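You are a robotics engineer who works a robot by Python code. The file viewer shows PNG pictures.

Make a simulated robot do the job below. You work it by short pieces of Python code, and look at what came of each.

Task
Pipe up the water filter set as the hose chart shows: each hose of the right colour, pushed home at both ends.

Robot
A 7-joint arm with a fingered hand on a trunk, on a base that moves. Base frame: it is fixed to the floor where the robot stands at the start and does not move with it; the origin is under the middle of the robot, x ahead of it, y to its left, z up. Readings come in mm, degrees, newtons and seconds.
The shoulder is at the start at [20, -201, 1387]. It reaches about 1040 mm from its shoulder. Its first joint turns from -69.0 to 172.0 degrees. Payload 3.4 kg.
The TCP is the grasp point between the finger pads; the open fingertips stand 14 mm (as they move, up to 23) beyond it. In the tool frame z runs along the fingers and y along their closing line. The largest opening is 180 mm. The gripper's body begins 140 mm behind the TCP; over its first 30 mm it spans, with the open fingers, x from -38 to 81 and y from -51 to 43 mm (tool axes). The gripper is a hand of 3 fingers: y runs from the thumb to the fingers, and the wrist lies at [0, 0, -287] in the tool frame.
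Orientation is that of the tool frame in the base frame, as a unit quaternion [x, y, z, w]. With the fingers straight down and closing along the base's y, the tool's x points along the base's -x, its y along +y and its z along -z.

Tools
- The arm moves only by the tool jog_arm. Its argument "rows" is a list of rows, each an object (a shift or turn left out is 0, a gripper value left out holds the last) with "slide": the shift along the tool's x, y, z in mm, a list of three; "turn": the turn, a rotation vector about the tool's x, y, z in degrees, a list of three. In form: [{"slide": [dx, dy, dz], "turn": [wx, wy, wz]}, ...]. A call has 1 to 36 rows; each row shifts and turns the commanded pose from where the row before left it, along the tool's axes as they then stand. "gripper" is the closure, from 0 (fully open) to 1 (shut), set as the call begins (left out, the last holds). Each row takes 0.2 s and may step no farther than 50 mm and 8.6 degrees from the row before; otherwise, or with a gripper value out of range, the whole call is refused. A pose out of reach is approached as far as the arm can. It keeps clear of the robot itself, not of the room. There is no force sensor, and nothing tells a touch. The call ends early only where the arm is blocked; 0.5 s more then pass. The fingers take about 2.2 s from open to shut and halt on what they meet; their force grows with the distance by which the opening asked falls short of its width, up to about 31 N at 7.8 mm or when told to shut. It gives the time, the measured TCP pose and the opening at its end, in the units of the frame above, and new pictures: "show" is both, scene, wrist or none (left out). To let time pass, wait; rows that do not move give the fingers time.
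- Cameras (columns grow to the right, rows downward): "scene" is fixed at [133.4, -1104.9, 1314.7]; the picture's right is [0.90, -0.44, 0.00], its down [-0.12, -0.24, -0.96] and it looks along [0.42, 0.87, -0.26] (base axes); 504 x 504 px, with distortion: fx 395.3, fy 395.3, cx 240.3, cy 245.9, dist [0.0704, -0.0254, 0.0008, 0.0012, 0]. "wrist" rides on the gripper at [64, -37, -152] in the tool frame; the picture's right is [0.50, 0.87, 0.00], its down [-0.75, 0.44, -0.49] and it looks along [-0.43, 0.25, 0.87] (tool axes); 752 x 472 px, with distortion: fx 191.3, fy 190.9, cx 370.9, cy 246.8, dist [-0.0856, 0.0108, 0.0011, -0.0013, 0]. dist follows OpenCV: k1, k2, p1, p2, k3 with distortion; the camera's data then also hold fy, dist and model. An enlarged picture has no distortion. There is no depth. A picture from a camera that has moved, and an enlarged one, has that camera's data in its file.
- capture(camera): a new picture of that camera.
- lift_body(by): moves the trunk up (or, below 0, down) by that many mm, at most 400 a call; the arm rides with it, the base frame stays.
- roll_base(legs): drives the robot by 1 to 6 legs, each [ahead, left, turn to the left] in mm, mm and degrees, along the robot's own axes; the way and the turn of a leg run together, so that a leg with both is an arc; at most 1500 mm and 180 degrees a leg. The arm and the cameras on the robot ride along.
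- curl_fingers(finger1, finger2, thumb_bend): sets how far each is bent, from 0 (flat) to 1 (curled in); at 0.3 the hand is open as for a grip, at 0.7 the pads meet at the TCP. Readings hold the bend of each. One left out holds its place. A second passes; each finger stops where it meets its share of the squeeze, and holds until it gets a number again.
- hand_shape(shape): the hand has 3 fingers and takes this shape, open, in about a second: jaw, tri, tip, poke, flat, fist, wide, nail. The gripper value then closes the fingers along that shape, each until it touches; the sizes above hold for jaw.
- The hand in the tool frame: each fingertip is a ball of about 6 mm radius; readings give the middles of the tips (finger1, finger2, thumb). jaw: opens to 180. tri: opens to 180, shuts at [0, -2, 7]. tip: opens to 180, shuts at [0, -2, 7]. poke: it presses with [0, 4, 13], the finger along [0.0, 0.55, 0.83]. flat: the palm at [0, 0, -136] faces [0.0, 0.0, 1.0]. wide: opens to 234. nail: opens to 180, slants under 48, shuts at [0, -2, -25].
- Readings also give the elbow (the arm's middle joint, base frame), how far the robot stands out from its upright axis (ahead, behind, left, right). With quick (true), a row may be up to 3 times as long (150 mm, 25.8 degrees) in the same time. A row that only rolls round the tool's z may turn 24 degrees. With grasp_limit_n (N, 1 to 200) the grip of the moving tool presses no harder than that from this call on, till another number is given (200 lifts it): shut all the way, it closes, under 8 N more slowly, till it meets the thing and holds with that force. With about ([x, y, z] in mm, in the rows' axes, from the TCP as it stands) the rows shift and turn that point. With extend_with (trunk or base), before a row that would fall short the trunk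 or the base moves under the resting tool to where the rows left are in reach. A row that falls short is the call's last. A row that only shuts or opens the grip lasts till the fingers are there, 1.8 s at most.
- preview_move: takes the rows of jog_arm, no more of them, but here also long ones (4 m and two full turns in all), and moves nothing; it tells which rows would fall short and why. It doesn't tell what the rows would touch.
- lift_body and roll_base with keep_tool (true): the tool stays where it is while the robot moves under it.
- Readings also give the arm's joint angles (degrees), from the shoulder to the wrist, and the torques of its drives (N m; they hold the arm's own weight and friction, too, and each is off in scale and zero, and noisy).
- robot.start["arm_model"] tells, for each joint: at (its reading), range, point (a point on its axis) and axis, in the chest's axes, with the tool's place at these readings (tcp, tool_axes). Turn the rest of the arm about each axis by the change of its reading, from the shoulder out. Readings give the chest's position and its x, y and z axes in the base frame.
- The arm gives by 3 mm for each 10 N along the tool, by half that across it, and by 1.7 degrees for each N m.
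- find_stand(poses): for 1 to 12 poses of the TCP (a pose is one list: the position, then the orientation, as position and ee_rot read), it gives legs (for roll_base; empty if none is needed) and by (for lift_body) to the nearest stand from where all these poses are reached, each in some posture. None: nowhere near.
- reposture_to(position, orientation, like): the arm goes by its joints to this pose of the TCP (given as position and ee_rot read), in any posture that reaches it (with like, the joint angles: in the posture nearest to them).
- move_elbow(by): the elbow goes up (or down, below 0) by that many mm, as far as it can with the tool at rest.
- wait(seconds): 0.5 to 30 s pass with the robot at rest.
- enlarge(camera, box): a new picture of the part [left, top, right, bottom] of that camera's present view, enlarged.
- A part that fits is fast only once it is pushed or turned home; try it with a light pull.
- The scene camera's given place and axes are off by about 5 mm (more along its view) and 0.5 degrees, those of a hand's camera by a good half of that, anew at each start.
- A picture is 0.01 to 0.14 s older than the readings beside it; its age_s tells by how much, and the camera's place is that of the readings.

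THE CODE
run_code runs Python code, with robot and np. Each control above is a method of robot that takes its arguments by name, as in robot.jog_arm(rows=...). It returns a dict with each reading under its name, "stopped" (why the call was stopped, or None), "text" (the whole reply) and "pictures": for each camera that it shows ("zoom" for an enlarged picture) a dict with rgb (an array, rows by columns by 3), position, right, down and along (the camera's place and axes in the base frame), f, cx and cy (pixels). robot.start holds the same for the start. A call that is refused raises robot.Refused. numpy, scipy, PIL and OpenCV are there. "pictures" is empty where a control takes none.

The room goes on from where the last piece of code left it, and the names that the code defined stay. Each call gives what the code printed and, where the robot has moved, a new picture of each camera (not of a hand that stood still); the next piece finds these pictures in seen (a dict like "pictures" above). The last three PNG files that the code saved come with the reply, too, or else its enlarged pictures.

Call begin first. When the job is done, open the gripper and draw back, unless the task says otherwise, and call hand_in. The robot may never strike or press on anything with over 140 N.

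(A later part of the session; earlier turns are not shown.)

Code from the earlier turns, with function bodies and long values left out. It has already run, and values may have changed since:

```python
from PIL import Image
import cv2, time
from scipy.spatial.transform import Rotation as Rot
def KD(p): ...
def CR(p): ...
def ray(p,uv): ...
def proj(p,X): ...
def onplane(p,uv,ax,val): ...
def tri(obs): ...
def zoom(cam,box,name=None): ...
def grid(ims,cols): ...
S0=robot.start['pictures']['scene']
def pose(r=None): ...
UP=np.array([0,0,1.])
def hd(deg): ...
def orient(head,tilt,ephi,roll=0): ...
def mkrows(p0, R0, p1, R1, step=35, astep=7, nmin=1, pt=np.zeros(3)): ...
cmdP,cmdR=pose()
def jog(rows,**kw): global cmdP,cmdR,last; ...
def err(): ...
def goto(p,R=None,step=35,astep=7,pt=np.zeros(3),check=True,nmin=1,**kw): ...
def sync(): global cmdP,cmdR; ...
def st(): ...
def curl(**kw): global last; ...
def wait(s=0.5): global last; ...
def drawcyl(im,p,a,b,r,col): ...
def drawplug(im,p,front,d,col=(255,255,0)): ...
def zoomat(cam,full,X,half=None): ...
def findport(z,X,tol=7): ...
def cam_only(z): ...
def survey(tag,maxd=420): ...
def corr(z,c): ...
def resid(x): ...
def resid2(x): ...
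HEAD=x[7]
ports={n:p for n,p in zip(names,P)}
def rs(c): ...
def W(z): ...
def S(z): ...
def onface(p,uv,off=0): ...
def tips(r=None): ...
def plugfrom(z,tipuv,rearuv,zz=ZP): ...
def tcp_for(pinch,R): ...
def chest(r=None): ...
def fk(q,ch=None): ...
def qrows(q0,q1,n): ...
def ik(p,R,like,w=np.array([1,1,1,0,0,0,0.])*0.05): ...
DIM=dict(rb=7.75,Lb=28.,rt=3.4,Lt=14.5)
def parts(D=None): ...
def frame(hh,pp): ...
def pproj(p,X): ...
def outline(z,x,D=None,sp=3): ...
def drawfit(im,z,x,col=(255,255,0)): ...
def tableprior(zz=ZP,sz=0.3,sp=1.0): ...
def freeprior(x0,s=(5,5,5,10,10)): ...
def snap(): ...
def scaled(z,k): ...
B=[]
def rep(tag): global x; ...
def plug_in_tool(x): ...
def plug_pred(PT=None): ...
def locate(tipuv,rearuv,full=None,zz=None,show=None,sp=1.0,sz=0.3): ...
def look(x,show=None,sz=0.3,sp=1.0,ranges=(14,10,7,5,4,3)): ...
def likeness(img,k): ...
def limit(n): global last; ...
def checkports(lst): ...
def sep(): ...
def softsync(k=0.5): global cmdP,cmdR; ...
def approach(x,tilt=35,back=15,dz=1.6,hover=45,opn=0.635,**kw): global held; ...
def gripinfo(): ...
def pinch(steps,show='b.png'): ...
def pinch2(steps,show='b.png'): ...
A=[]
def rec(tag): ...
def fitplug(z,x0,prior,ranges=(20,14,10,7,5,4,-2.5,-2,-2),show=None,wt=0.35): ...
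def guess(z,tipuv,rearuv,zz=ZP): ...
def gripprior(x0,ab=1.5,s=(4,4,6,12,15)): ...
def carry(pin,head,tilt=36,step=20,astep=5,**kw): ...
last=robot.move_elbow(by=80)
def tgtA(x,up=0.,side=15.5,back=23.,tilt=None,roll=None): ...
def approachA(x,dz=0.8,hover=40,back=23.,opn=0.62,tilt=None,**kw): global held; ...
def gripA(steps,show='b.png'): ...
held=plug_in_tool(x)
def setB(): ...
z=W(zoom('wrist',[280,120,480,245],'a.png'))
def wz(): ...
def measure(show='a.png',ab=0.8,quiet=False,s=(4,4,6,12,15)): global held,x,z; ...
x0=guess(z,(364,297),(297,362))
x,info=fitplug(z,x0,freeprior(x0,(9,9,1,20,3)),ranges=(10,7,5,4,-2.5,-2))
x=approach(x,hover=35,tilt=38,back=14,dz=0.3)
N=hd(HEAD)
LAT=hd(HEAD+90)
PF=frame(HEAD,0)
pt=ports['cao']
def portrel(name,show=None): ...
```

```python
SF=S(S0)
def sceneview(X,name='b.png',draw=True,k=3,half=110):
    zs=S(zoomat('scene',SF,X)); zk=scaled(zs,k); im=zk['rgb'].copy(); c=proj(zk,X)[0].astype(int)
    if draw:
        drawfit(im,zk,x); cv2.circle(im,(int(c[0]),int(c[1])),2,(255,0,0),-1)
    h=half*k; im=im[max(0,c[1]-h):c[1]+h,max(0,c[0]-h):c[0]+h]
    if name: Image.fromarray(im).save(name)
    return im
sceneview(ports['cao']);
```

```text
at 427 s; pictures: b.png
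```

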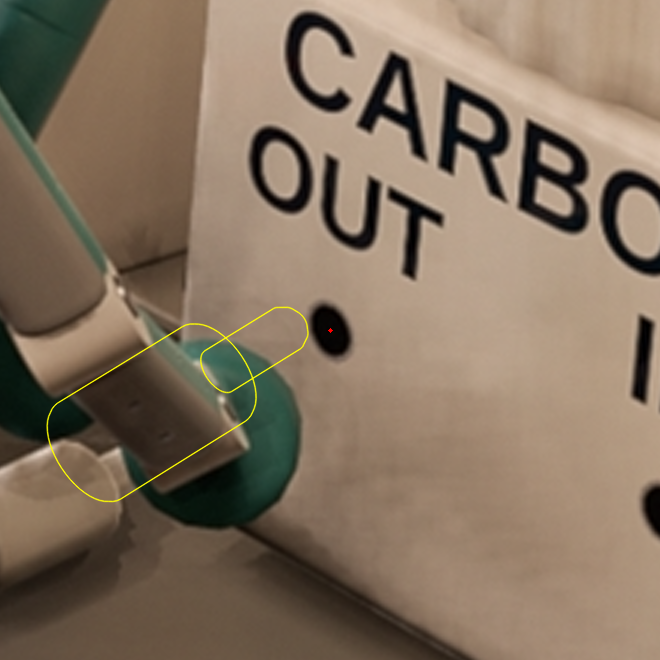

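```python
wait(0.5); print(last['fingertips'])
limit(200); goto(cmdP-60*N+[0,0,30]); curl(finger2=0.635,thumb_bend=0.635)
goto([600,-330,950],orient(60,36,30)); st()
last=robot.roll_base(legs=[[-10,260,0]]); sync(); print(last['robot x, y, heading']); st()
COL='blue'
goto([575,-120,900],orient(125,36,30)); wait(); st()
z=W(zoom('wrist',[280,140,460,253],'a.png'))
```

```text
[[-37.9, -22.9, -69.4], [-4.4, 5.6, 7.3], [-0.1, -11.1, 8.0]]
t 431.9 pos [598.7, -331.4, 951.2] err [-1.3 -1.4  1.2] [0.22 0.1  0.06] q [60.2, 59.4, -65.8, 128.2, 72.5, -60.9, 65.1] elb [273.5, -748.1, 1148.9]
[39.4, 30.3, -0.1]
t 434.6 pos [590.7, -61.5, 951.3] err [0. 0. 0.] [0. 0. 0.] q [60.0, 59.9, -65.7, 128.2, 72.7, -60.4, 64.6] elb [259.6, -488.3, 1149.9]
t 438.4 pos [574.0, -124.2, 899.3] err [-1.  -4.2 -0.7] [0.32 0.17 0.07] q [66.9, 45.2, -65.2, 89.9, 108.6, -92.0, -22.3] elb [340.9, -424.9, 1144.5]
at 438 s; pictures: scene, wrist, a.png
```

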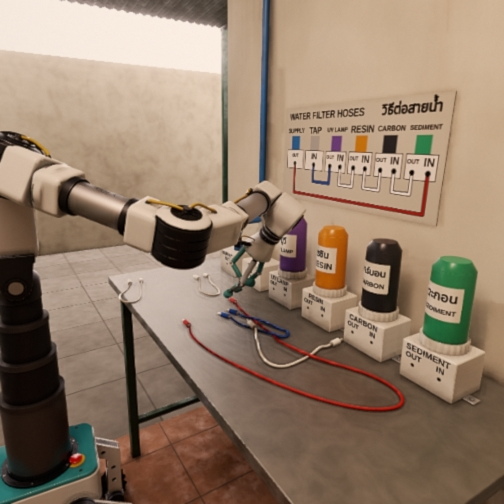

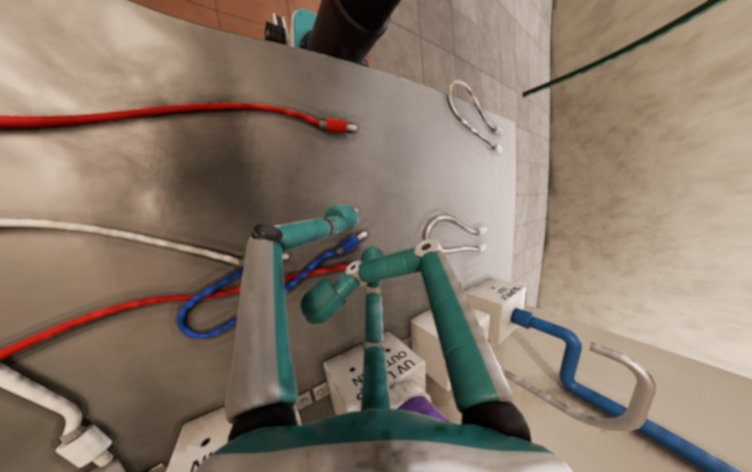

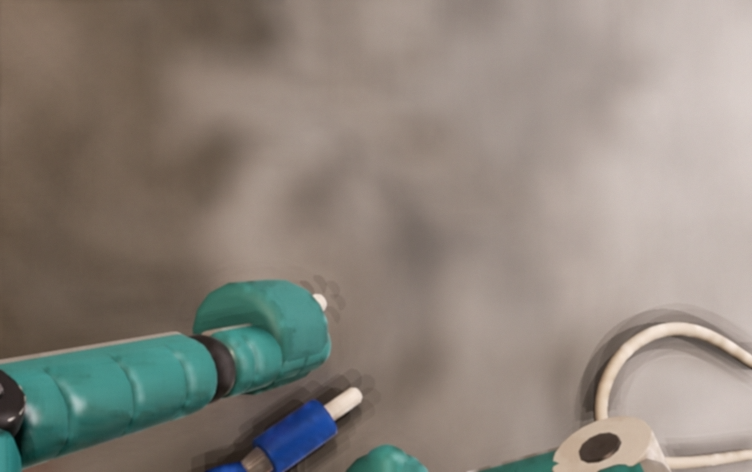

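```python
x=np.array([553.07,-109.14,808,130.16,0.5])
x=approach(x,hover=35,tilt=35,back=15,dz=0.2); limit(6)
pinch2([(0.668,0.668,0),(0.68,0.677,0),(0.69,0.68,0),(None,None,6)])
```

```text
look [ 551.76 -109.52  807.97  135.36    0.59] {'n': 53, 'of': 178, 'med': 1.14}
look [ 551.51 -110.24  807.96  134.99    0.55] {'n': 60, 'of': 181, 'med': 1.19}
look [ 551.08 -109.74  807.95  132.53    0.45] {'n': 56, 'of': 184, 'med': 1.32}
tips in plug frame [[-13.7, -16.4, 1.9], [-17.0, 15.6, 1.7]]
t 447.7 pos [560.6, -117.2, 819.7] err [0.07 2.05 1.1 ] [ 0.01  0.21 -0.29] q [62.3, 39.9, -68.2, 84.0, 102.9, -92.5, -34.1] elb [348.5, -398.9, 1111.0]
0.668 0.668 [[-14.3, 6.9, 6.5], [0.2, -13.7, 7.6]] [808.78 809.26] [22.53, 3.93, 8.87, 2.68]
plug [ 554.51 -106.58  807.92  119.69    1.  ] {'n': 129, 'of': 181, 'med': 0.4} tool [ 1.8  4.7 16.8] tilt 33.2 az 48.1
  back 15.3 above 1.6 side -1.2 sep 25.2
0.68 0.677 [[-11.7, 6.9, 7.6], [0.2, -13.7, 7.6]] [808.89 808.97] [23.08, 3.49, 9.26, 2.87]
plug [ 552.56 -106.75  807.95  123.95    0.82] {'n': 125, 'of': 182, 'med': 0.33} tool [ 3.37  4.17 17.18] tilt 34.1 az 42.9
  back 15.2 above 1.3 side -0.7 sep 23.8
0.69 0.68 [[-12.2, 8.6, 8.9], [-0.2, -10.8, 7.3]] [808.12 809.82] [22.85, 4.47, 9.13, 2.84]
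plug [ 552.39 -105.14  808.38  127.43    1.74] {'n': 109, 'of': 183, 'med': 0.32} tool [ 3.98  5.53 17.47] tilt 33.4 az 38.8
  back 15.3 above 1.2 side -1.2 sep 22.9
None None [[-13.0, 8.8, 8.2], [-0.2, -10.8, 7.3]] [813.2  814.75] [23.97, 4.21, 9.92, 3.22]
plug [ 553.25 -106.    813.75  125.83    2.13] {'n': 104, 'of': 184, 'med': 0.24} tool [ 1.96  5.54 15.63] tilt 32.8 az 40.6
  back 13.3 above 0.8 side -0.6 sep 23.4
at 454 s; pictures: scene, wrist, a.png, b.png
```

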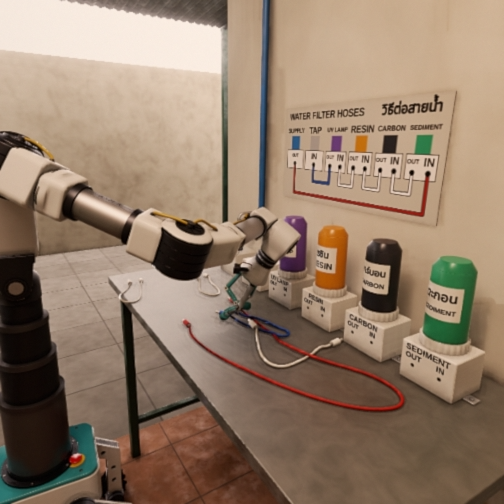

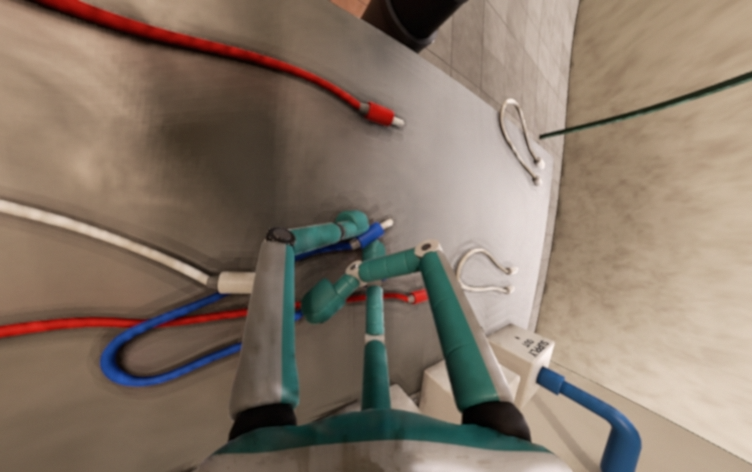

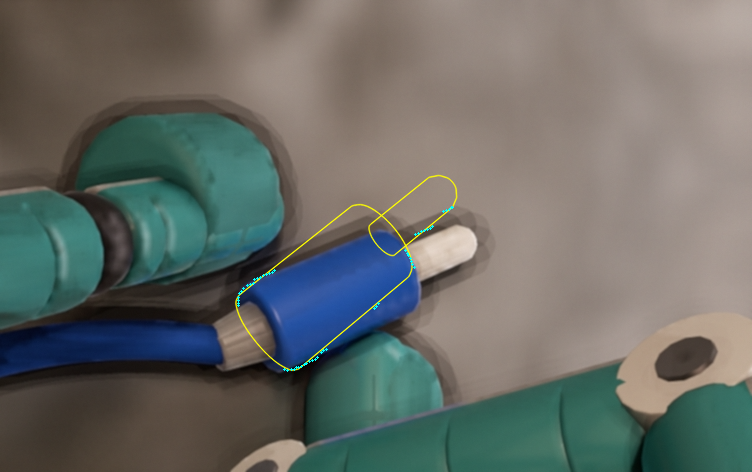

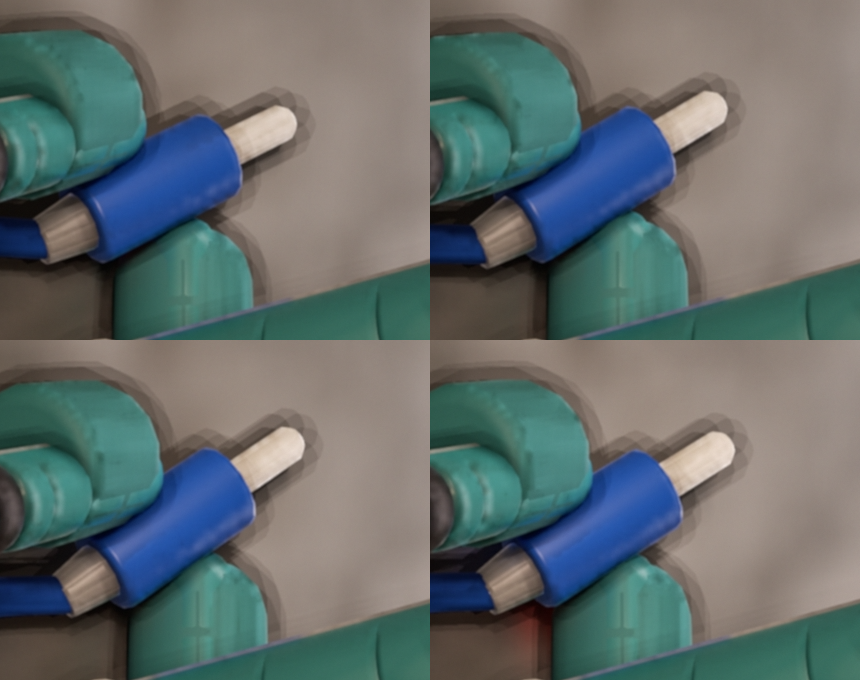

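```python
def mg(tag=''):
    print(tag,'t',last['t'],end=' '); measure(); gripinfo()
carry([562,-117,818],122,35,step=8,astep=3); mg()
carry([550,-60,820],105,35,step=8,astep=3); mg()
carry([545,10,820],85,35,step=8,astep=3); mg()
```

```text
t 455.8 plug [555.98 -99.49 817.17 115.2    3.28] {'n': 105, 'of': 185, 'med': 0.2} tool [ 2.68  7.67 16.49] tilt 31.7 az 38.4
  back 15.4 above 0.8 side 1.0 sep 23.4
 t 458.0 plug [547.59 -42.29 820.19  98.85   2.75] {'n': 106, 'of': 187, 'med': 0.22} tool [ 3.68  5.7  15.98] tilt 32.5 az 37.5
  back 14.7 above 0.4 side -0.9 sep 23.4
 t 460.7 plug [548.41  28.76 819.95  80.18   4.14] {'n': 115, 'of': 186, 'med': 0.34} tool [ 5.72  5.91 17.11] tilt 30.8 az 35.8
  back 16.8 above 0.4 side -0.8 sep 21.8
at 461 s; pictures: scene, wrist, a.png
```

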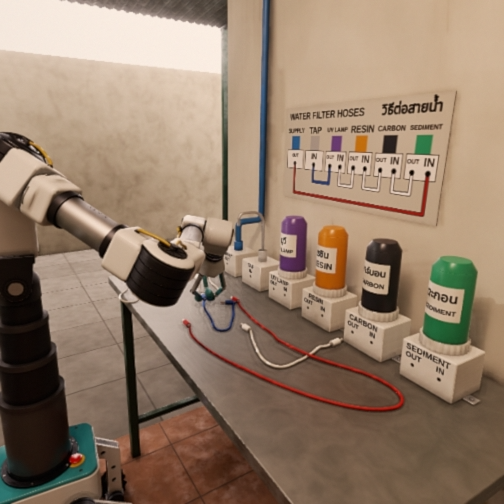

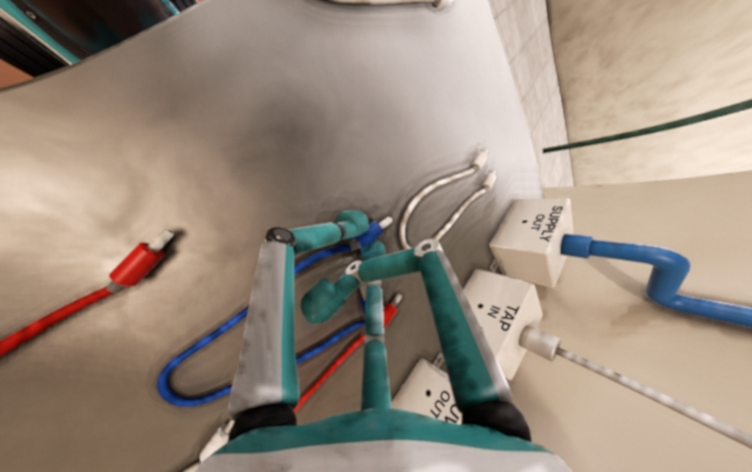

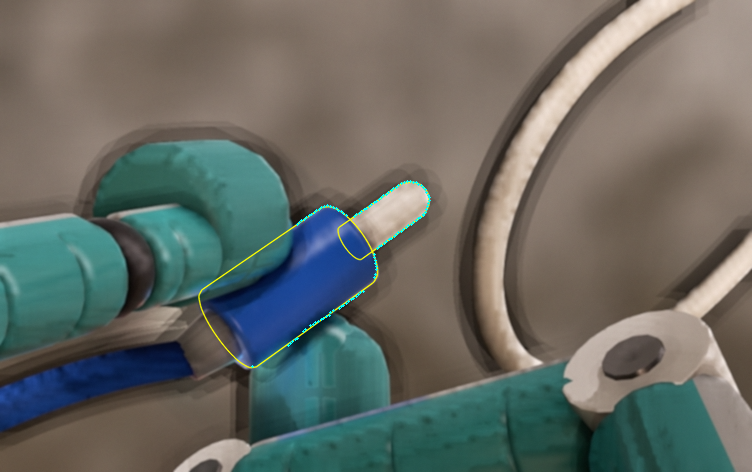

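```python
carry([545,55,826],60,35,step=8,astep=3); mg()
carry([580,75,828],25,35,step=8,astep=3); mg()
carry([640,75,828],12,35,step=8,astep=3); mg(); st()
```

```text
t 463.7 plug [553.76  69.65 824.69  55.88   4.42] {'n': 128, 'of': 188, 'med': 0.3} tool [ 5.03  4.73 16.59] tilt 30.6 az 35.0
  back 15.4 above 0.7 side -1.2 sep 21.8
 t 466.7 plug [593.84  82.08 826.96  23.74   9.27] {'n': 118, 'of': 191, 'med': 0.2} tool [ 4.34  2.62 14.8 ] tilt 26.0 az 31.4
  back 13.1 above 1.0 side -1.8 sep 21.8
 t 468.8 plug [655.56  76.73 828.07   8.66   5.45] {'n': 139, 'of': 189, 'med': 0.33} tool [ 4.5   5.74 15.28] tilt 29.5 az 33.9
  back 14.9 above -0.2 side 0.2 sep 21.8
t 468.8 pos [641.0, 76.4, 836.7] err [-1.3   0.93 -1.85] [-0.01 -0.01  0.04] q [42.1, 19.0, -69.3, 110.0, 14.3, -87.7, 120.9] elb [319.8, -269.9, 975.1]
at 469 s; pictures: scene, wrist, a.png
```

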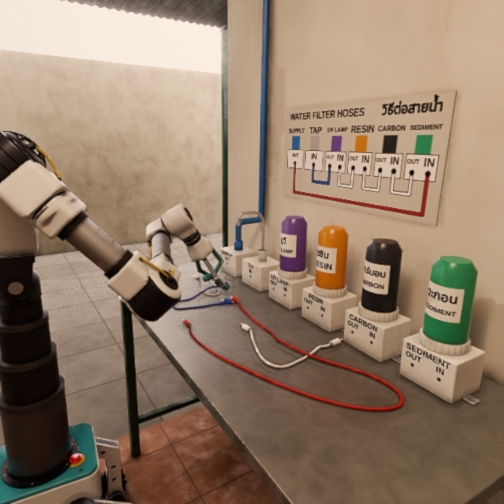

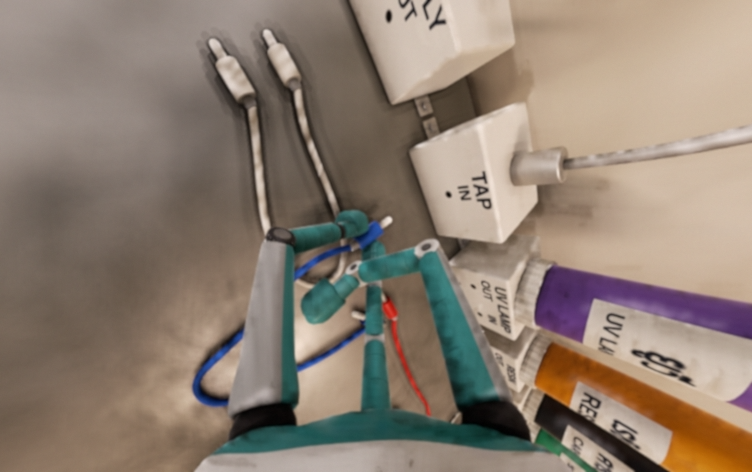

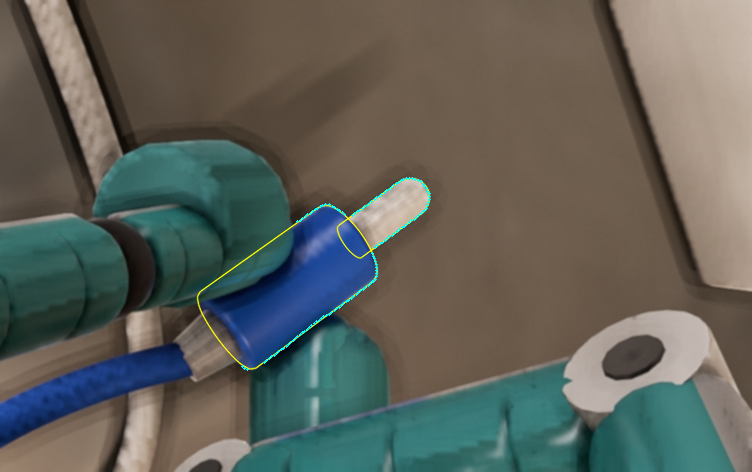

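```python
pt=ports['tap']
carry(pt-40*N+[0,0,-3],HEAD+2,35,step=8,astep=3); wait(); mg(); st(); portrel('tap'); sceneview(pt);
```

```text
t 471.4 plug [721.    73.99 836.12   2.31   5.91] {'n': 139, 'of': 188, 'med': 0.27} tool [ 4.63  2.15 16.37] tilt 29.0 az 36.1
  back 13.7 above 1.8 side -3.3 sep 21.8
t 471.4 pos [707.6, 71.8, 846.6] err [-0.42  0.52 -1.49] [-0.3  -0.12  0.23] q [46.9, 14.8, -66.9, 98.9, 16.5, -85.7, 120.3] elb [348.2, -243.2, 994.7]
port seen [ 0.    3.71 -0.46] tip rel (fwd,left,up) [-8.39 -3.03 -2.28] yaw -3.1 pitch 5.9
at 471 s; pictures: scene, wrist, a.png, b.png
```

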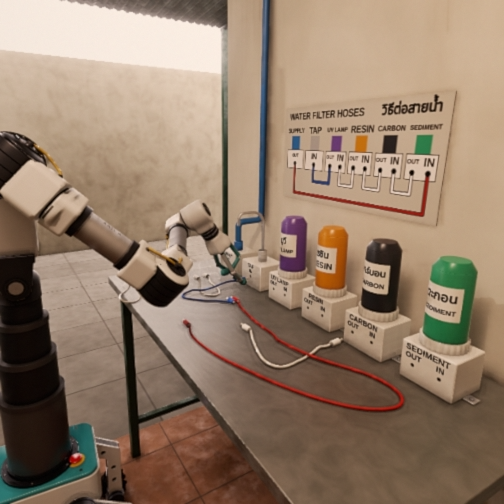

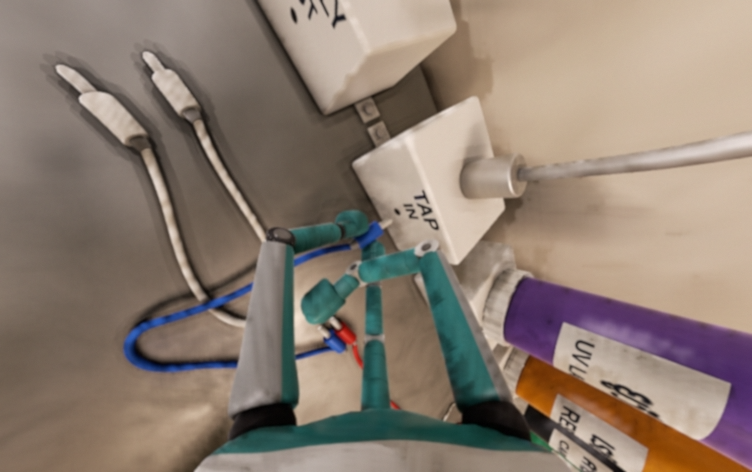

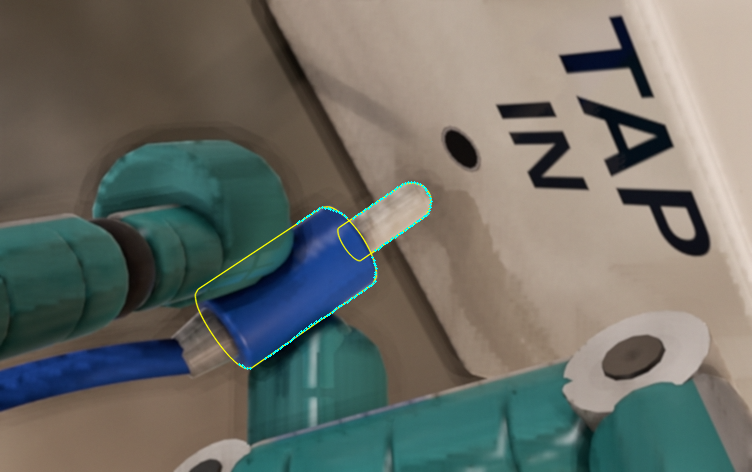

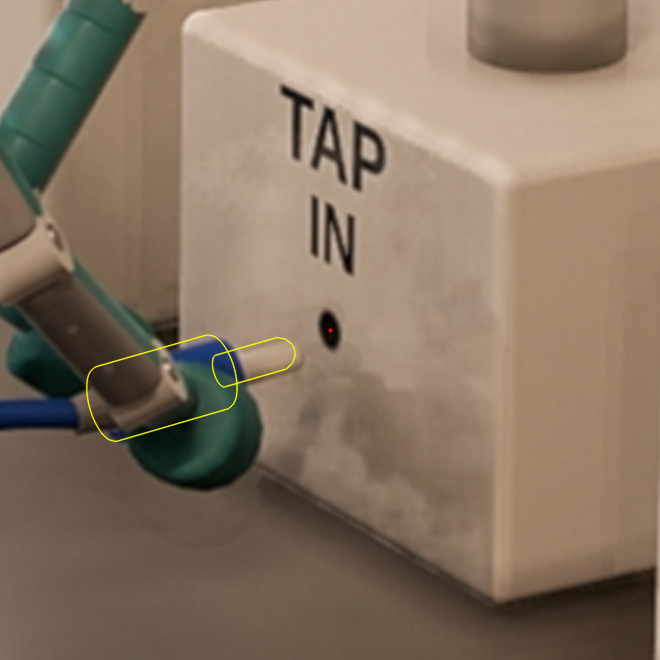

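```python
def servo(name,fwd,left=0.,up=0.,fixyaw=True,dpitch=0.,P=None):
    if P is None: P,tip=portrel(name)
    else: tip=x[:3]+DIM['Lt']*frame(x[3],x[4])[:,0]
    p,R=pose(); tt=R.inv().apply(tip-p)
    dR=Rot.from_rotvec(np.radians((HEAD-x[3]) if fixyaw else 0)*UP)*Rot.from_rotvec(np.radians(dpitch)*LAT)
    want=P+PF@np.array([fwd,left,up]); R1=dR*cmdR
    p1=cmdP+cmdR.apply(tt)+(want-tip)-R1.apply(tt)
    goto(p1,R1,step=3,astep=2,pt=tt,check=False); wait()
servo('tap',-4); mg(); servo('tap',-2,up=0.3); mg(); portrel('tap'); sceneview(pt);
```

```text
port seen [ 0.    3.71 -0.46] tip rel (fwd,left,up) [-8.39 -3.03 -2.28] yaw -3.1 pitch 5.9
 t 473.0 plug [725.49  75.52 838.79   4.6    5.55] {'n': 138, 'of': 189, 'med': 0.33} tool [ 5.61  3.96 16.2 ] tilt 29.4 az 36.6
  back 15.2 above 0.7 side -2.5 sep 21.8
port seen [0.   2.85 0.25] tip rel (fwd,left,up) [-3.74 -0.41 -0.43] yaw -0.8 pitch 5.6
 t 475.2 plug [726.38  75.7  840.48   5.16   6.91] {'n': 136, 'of': 189, 'med': 0.34} tool [ 2.97  3.41 15.21] tilt 27.8 az 36.7
  back 12.6 above 1.4 side -1.4 sep 21.8
port seen None tip rel (fwd,left,up) [-2.88  2.68  1.9 ] yaw -0.2 pitch 6.9
at 475 s; pictures: scene, wrist, a.png, b.png
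```

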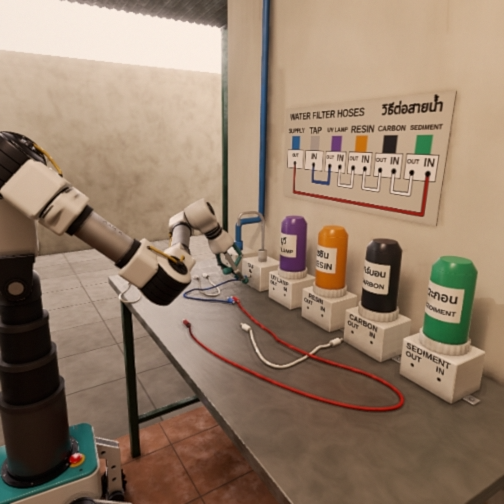

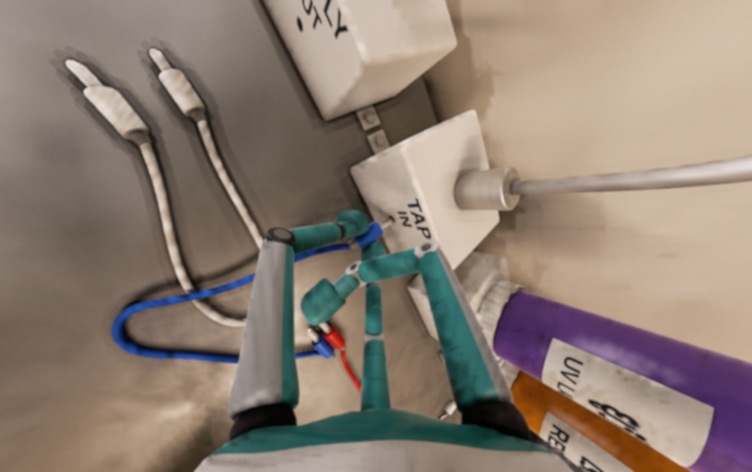

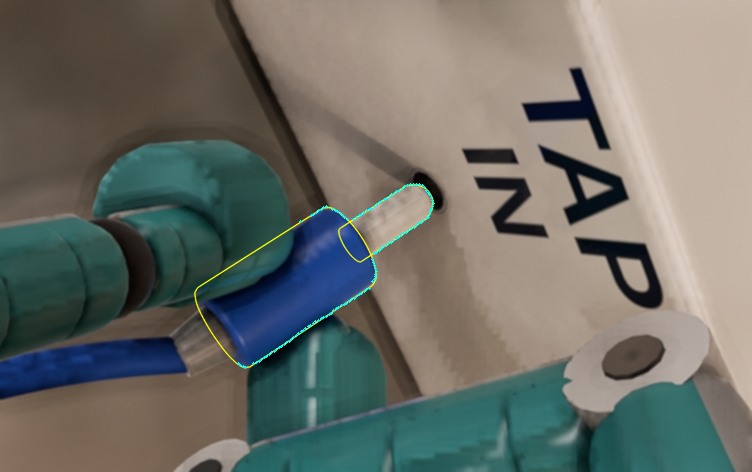

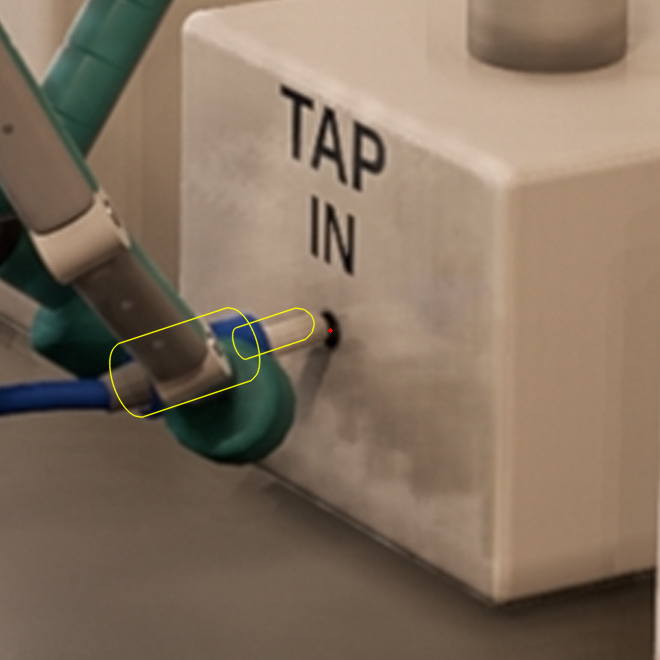

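```python
ports['tap']=ports['tap']+3.0*LAT
def adv(f,l=0.,u=0.,step=1.5):
    goto(cmdP+PF@np.array([f,l,u]),check=False,step=step); wait()
def status(name):
    try: mg()
    except RuntimeError as e: print(e)
    v=(x[:3]-ports[name])@PF; m=(tips()[1:].mean(0)-ports[name])@PF
    print('   body front rel',v.round(1),'pinch rel',m.round(1),'err',(err()[0]@PF).round(1),'tq',last['joint torques'][:4],last['fingertips'][1:])
    A.append(z['rgb'][60:440,150:580]); B.append(cv2.resize(sceneview(ports[name],None,False,half=72),(430,430)))
A=[];B=[]
adv(3.5,0,0.2); status('tap')
adv(3,0,1.3); status('tap')
adv(3,0,1.3); status('tap')
Image.fromarray(grid(A,2)).save('a.png');Image.fromarray(grid(B,2)).save('b.png')
```

```text
t 476.7 plug [731.1   74.84 840.95   3.94   3.98] {'n': 130, 'of': 186, 'med': 0.34} tool [ 3.47  4.67 16.11] tilt 30.7 az 38.3
  back 14.0 above 0.9 side -1.0 sep 21.8
   body front rel [-14.3  -1.6   0.4] pinch rel [-28.4  -2.3   0.3] err [-0.1  0.9 -0.2] tq [21.2, -2.5, 8.06, 5.77] [[-12.3, 7.3, 9.0], [-0.2, -10.8, 7.3]]
 t 478.1 plug [732.38  76.29 839.67   2.47  -5.29] {'n': 113, 'of': 176, 'med': 0.34} tool [ 2.47  2.1  17.85] tilt 39.6 az 41.3
  back 13.2 above 1.7 side -2.9 sep 21.8
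   body front rel [-12.9  -0.2  -0.9] pinch rel [-26.1  -2.6   1.7] err [-0.8  0.6 -0.1] tq [21.92, -2.22, 8.35, 5.66] [[-12.3, 7.3, 9.0], [-0.2, -10.8, 7.3]]
 t 479.6 plug [734.97  76.2  843.45   8.7    9.26] {'n': 83, 'of': 191, 'med': 0.34} tool [ 1.81  2.84 14.2 ] tilt 25.5 az 32.8
  back 11.7 above 1.3 side -0.5 sep 23.5
   body front rel [-10.4  -0.6   2.9] pinch rel [-22.1  -1.8   2.3] err [ 0.9  1.4 -0.5] tq [23.39, -2.07, 9.12, 5.07] [[-13.7, 7.4, 8.5], [-0.1, -11.7, 7.4]]
at 480 s; pictures: scene, wrist, a.png, b.png
```

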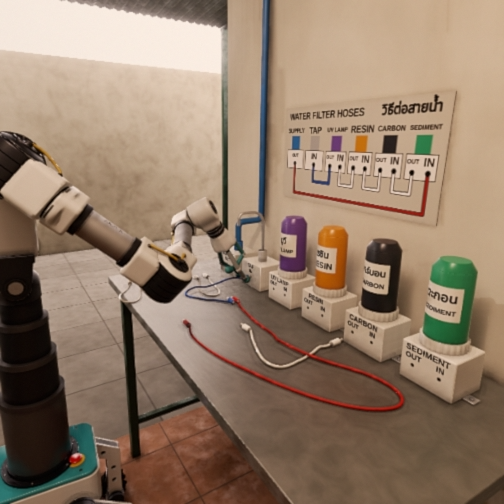

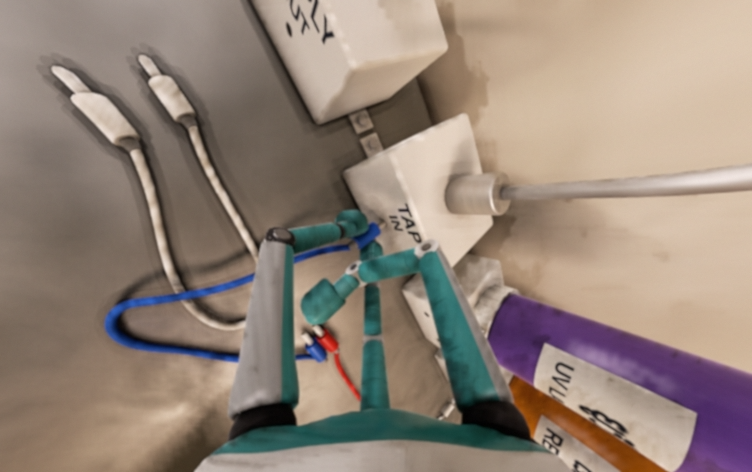

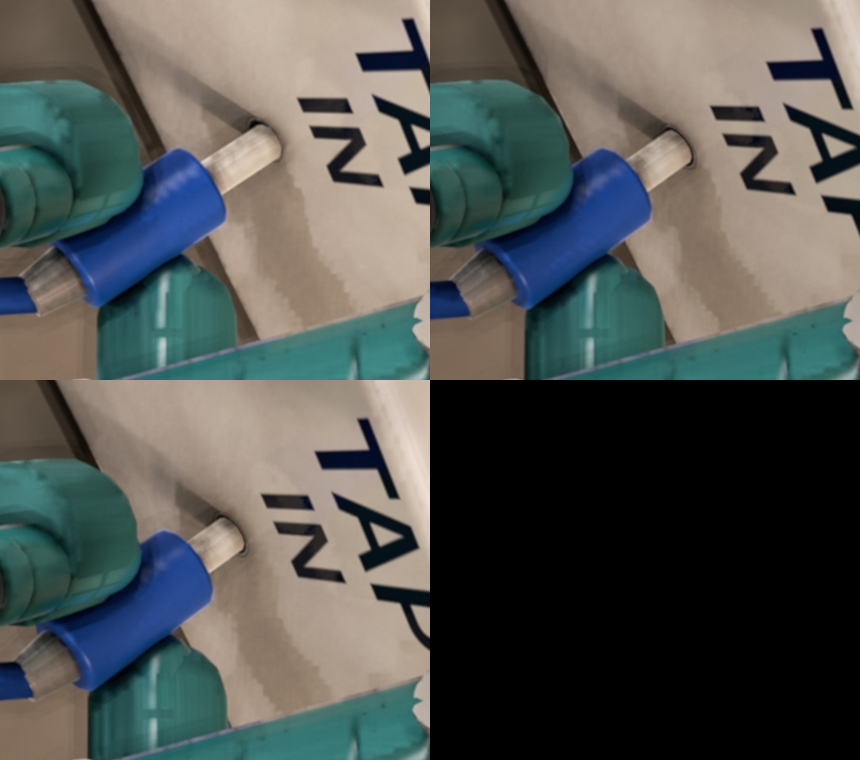

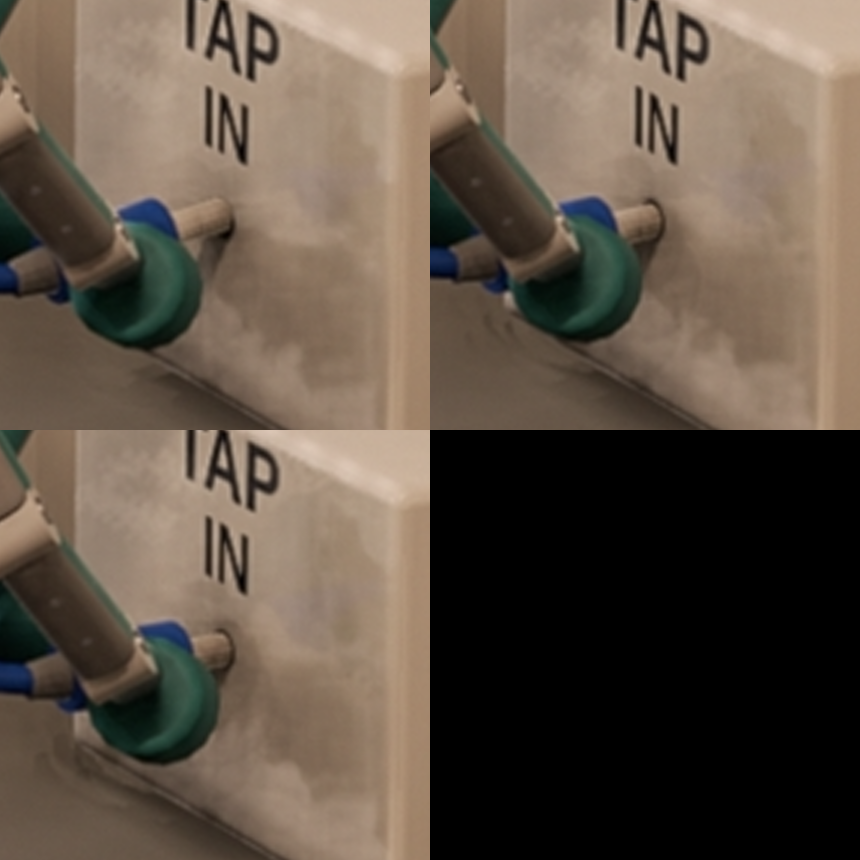

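```python
def inport(name,g0,show=None,zz=None):
    # fit with the plug's axis held on the port; returns gap between body and face
    global x,z
    z=zz or W(zoomat('wrist',W(robot.capture(camera='wrist')['pictures']['wrist']),ports[name]-12*N)); best=None; Lt=DIM['Lt']
    try:
        for g in (g0,g0-3,g0+3):
            x0=np.r_[ports[name]-max(g,0)*N,HEAD,0]
            def pr(y):
                v=(y[:3]-ports[name])@PF; return np.r_[(v[0]+g)/5,v[1]/1.5,v[2]/0.4,(y[3]-HEAD)/2,y[4]/2]
            DIM['Lt']=2.7
            xx,info=fitplug(z,x0,pr,ranges=(16,10,7,5,4,-2.5,-2)); sc=info['n']/(1+info['med'])
            if best is None or sc>best[0]: best=(sc,xx,info)
        x=best[1]
        if show:
            im=z['rgb'].copy(); drawfit(im,z,x); Image.fromarray(im).save(show)
    finally: DIM['Lt']=Lt
    return -((x[:3]-ports[name])@N),best[2]
def status(name,g0):
    g,info=inport(name,g0); m=(tips()[1:].mean(0)-ports[name])@PF
    print('gap %.1f'%g,info,'pinch rel',m.round(1),'err',(err()[0]@PF).round(1),'tq',last['joint torques'][:4],last['fingertips'][1:],sep())
    A.append(z['rgb'][46:426,160:590]); B.append(cv2.resize(sceneview(ports[name],None,False,half=72),(430,430))); return g
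A=[];B=[];g=9
for i in range(4):
    adv(2.5,0.4 if i<2 else 0,-0.3 if i<2 else 0); g=status('tap',g-2)
Image.fromarray(grid(A,2)).save('a.png');Image.fromarray(grid(B,2)).save('b.png')
```

```text
gap 9.4 {'n': 71, 'of': 134, 'med': 0.23} pinch rel [-24.   -2.7   2.5] err [-2.8 -0.1  0.4] tq [23.66, -2.04, 9.24, 4.99] [[-14.8, 6.1, 8.5], [-0.1, -11.7, 7.4]] 23.1
gap 10.1 {'n': 69, 'of': 134, 'med': 0.22} pinch rel [-21.5  -1.9   1.6] err [-2.   0.7  0.5] tq [23.91, -2.43, 9.24, 4.82] [[-16.9, 5.8, 8.7], [-0.1, -11.7, 7.4]] 24.3
gap 9.8 {'n': 65, 'of': 133, 'med': 0.28} pinch rel [-18.3  -1.5   2.5] err [-1.7  1.5  0.8] tq [23.45, -1.96, 9.09, 4.88] [[-16.9, 5.8, 8.7], [0.6, -10.6, 6.7]] 24.1
few edges
gap 10.1 {'n': 69, 'of': 133, 'med': 0.48} pinch rel [-17.   -2.1   1.5] err [-2.9  0.9 -0.2] tq [23.31, -2.61, 8.74, 4.7] [[-16.9, 5.8, 8.7], [0.6, -10.6, 6.7]] 24.1
at 485 s; pictures: scene, wrist, a.png, b.png
```

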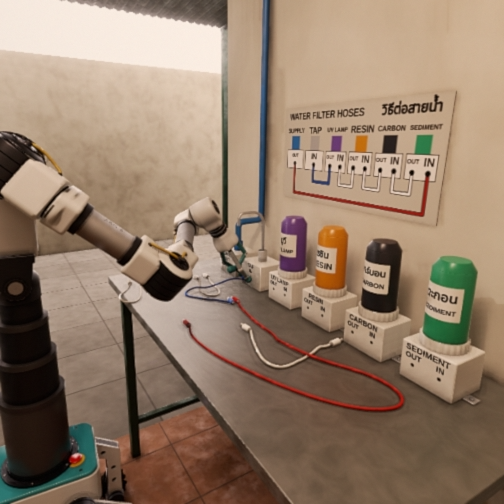

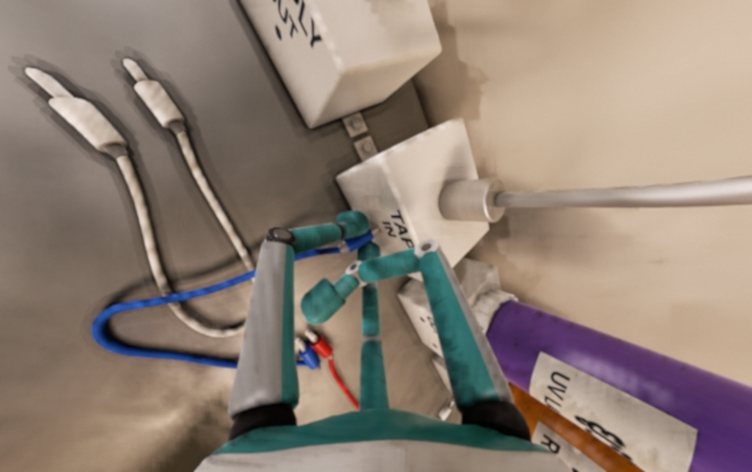

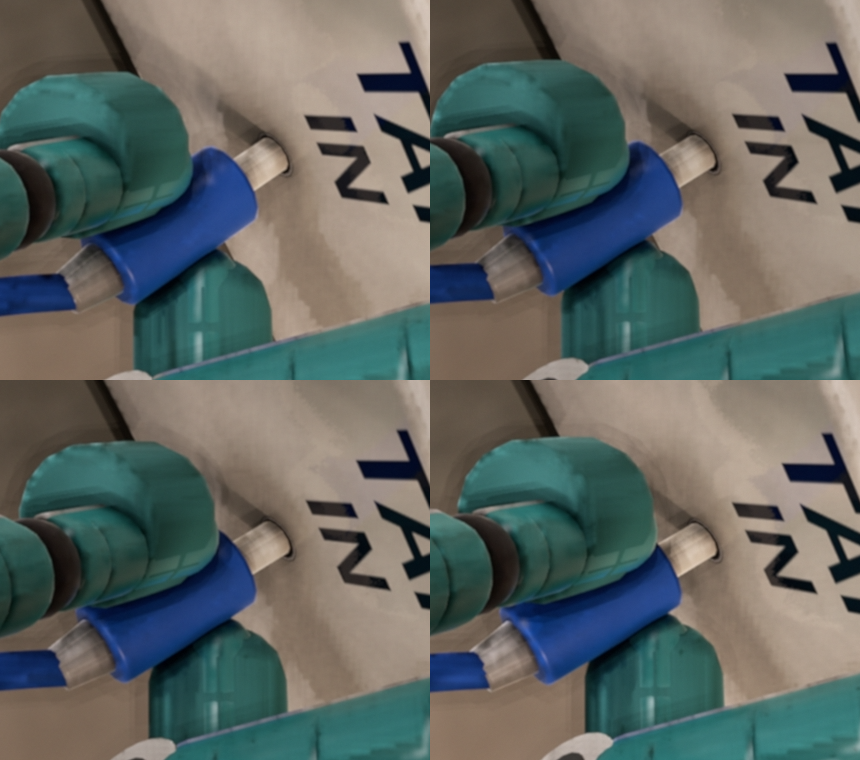

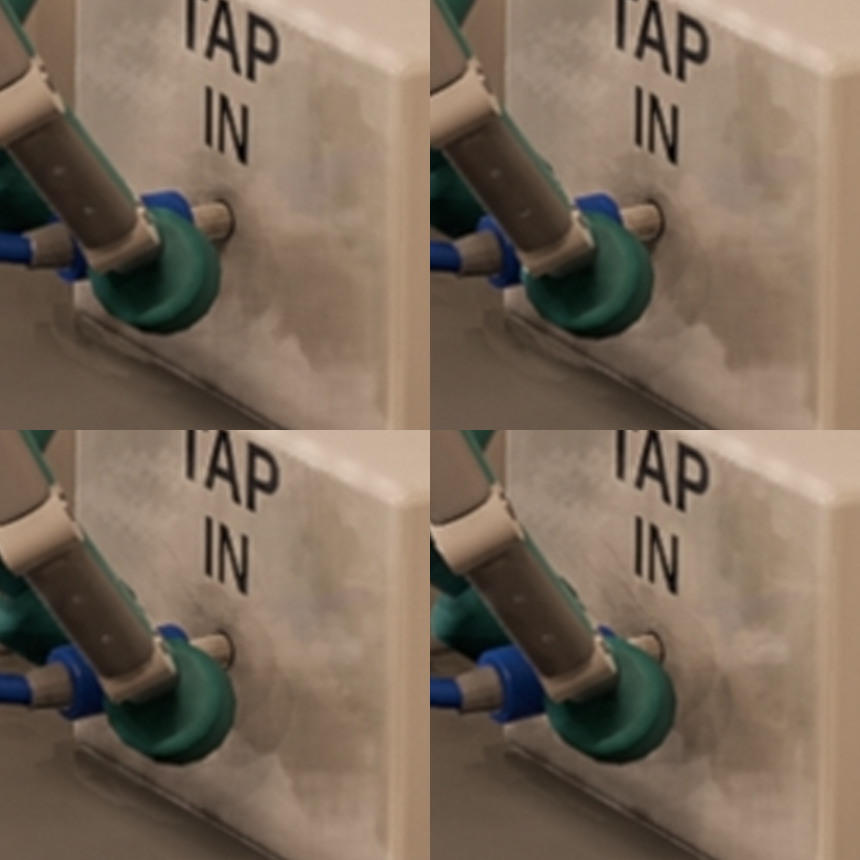

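```python
A=[];B=[]
curl(finger2=0.645,thumb_bend=0.645); wait(1.0); g=status('tap',10)
wait(3); g=status('tap',10)
Image.fromarray(grid(A,2)).save('a.png');Image.fromarray(grid(B,2)).save('b.png')
```

```text
gap 9.6 {'n': 92, 'of': 134, 'med': 0.54} pinch rel [-16.5   0.3  -0. ] err [ 0.2  1.5 -1.1] tq [21.96, -2.83, 7.95, 5.57] [[-18.3, 9.6, 7.8], [0.0, -20.2, 5.9]] 35.0
gap 9.6 {'n': 93, 'of': 134, 'med': 0.49} pinch rel [-16.5   0.4  -0. ] err [ 0.2  1.6 -1.1] tq [21.98, -2.58, 7.97, 5.6] [[-18.3, 9.6, 7.8], [0.0, -20.2, 5.9]] 35.0
at 490 s; pictures: scene, wrist, a.png, b.png
```

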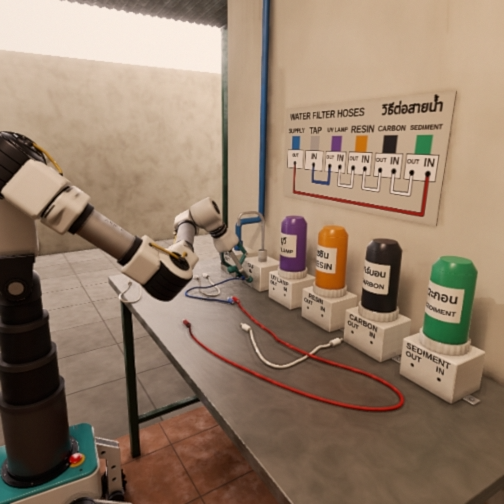

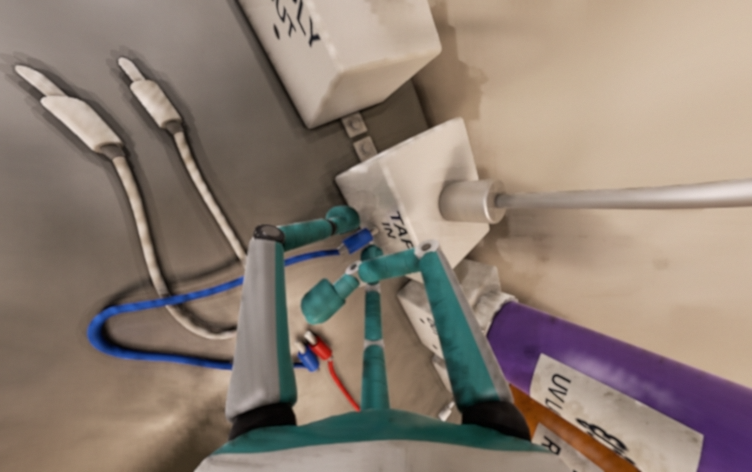

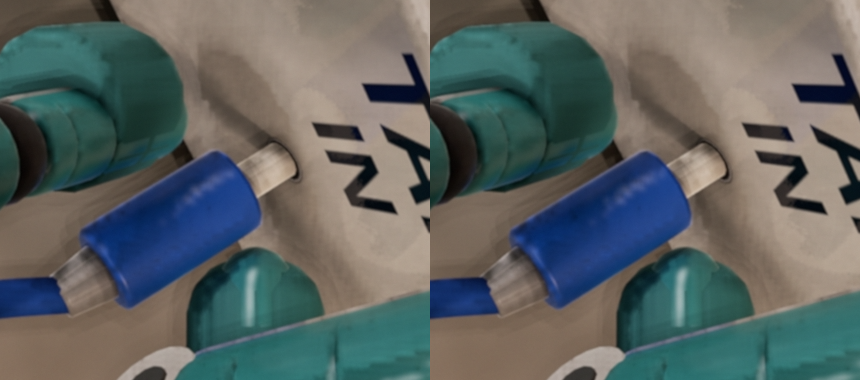

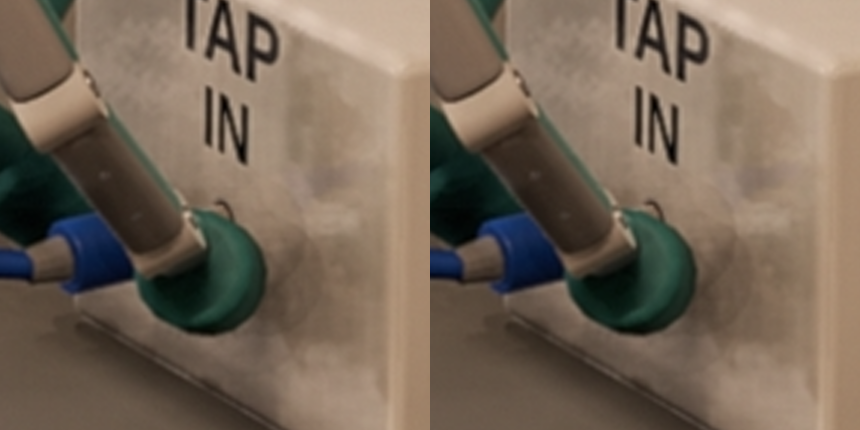

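```python
EC=hd(30); PINP=-5.25*EC+np.array([0,0,7.3]); TP=68
def pushpose(name,dist,up=0.,left=0.,tilt=None,head=0.):
    R=orient(HEAD+head,tilt or TP,30); return ports[name]+PF@np.array([-dist,left,up])-R.apply(PINP),R
goto(cmdP+PF@np.array([-12,0,12]),step=6,check=False); goto(cmdP+PF@np.array([-25,0,35]),step=15)
limit(200); curl(finger2=0.45,thumb_bend=0.45); curl(finger1=0.62); wait(1.5); curl(finger2=0.635,thumb_bend=0.635,finger1=0.64); print(last['bend'])
sync(); goto(*pushpose('tap',55,40)); st()
print(fk(last['joint angles'])[2])
```

```text
[0.64, 0.63, 0.63]
t 498.1 pos [683.9, 71.8, 888.7] err [-1.79 -0.33  0.57] [-0.1   0.06  0.38] q [35.1, 20.9, -75.6, 104.0, -28.6, -71.8, 139.5] elb [282.4, -280.2, 951.6]
[[  72.12  -92.37 1253.73]
 [  72.27 -167.27 1254.02]
 [ 131.39 -208.63 1163.9 ]
 [ 282.12 -276.19  948.66]
 [ 330.73 -170.66  927.4 ]
 [ 419.03   53.13  996.99]
 [ 469.65   57.99  976.31]]
at 498 s; pictures: scene, wrist
```

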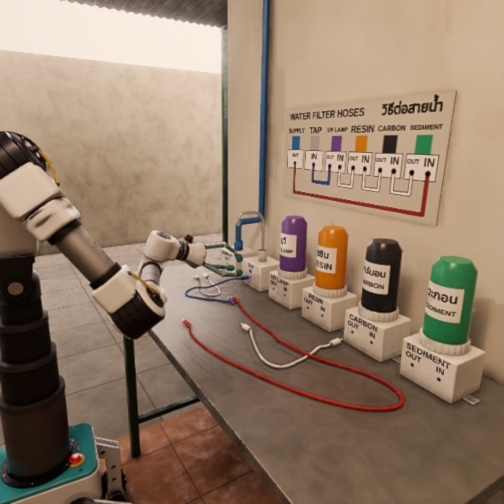

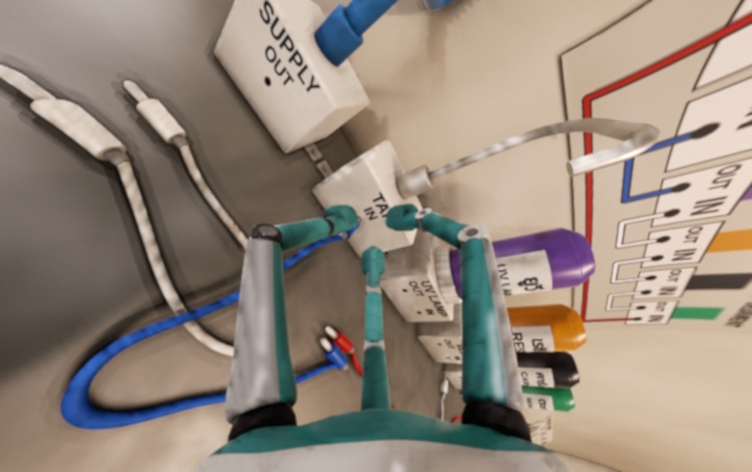

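```python
def elbowto(zz):
    global last
    d=zz-last['elbow'][2]
    if abs(d)>15: last=robot.move_elbow(by=float(d))
elbowto(1090); st(); print(fk(last['joint angles'])[2][3:])
softsync(); goto(*pushpose('tap',45,12),step=10); wait(); softsync()
goto(*pushpose('tap',45,-1.5),step=5,check=False); wait(); st()
A=[];B=[]; g=status('tap',10); print(((tips()-ports['tap'])@PF).round(1))
Image.fromarray(z['rgb']).save('a.png');Image.fromarray(B[0]).save('b.png')
```

```text
t 499.7 pos [684.4, 72.7, 887.7] err [-1.29  0.57 -0.43] [ 0.   -0.2   0.35] q [65.2, 24.2, -110.7, 106.6, -14.7, -80.7, 168.2] elb [392.2, -304.0, 1078.1]
[[ 391.62 -297.65 1080.44]
 [ 411.73 -196.33 1023.17]
 [ 418.78   52.55  996.11]
 [ 469.49   57.41  975.63]]
t 502.9 pos [695.0, 74.6, 846.3] err [-0.65  1.54 -0.33] [ 0.07  0.03 -0.07] q [54.2, 23.2, -101.6, 98.7, -21.5, -75.0, 163.3] elb [354.4, -293.5, 1024.7]
gap 12.0 {'n': 74, 'of': 118, 'med': 0.54} pinch rel [-46.7   1.6  -7.5] err [-0.5  1.6 -0.3] tq [18.98, -0.47, 8.34, 4.53] [[-18.9, 11.0, 8.3], [-0.1, -22.0, 8.4]] 38.0
[[-37.    1.   21.6]
 [-46.7 -17.4  -7.4]
 [-46.7  20.6  -7.6]]
at 503 s; pictures: scene, wrist, a.png, b.png
```

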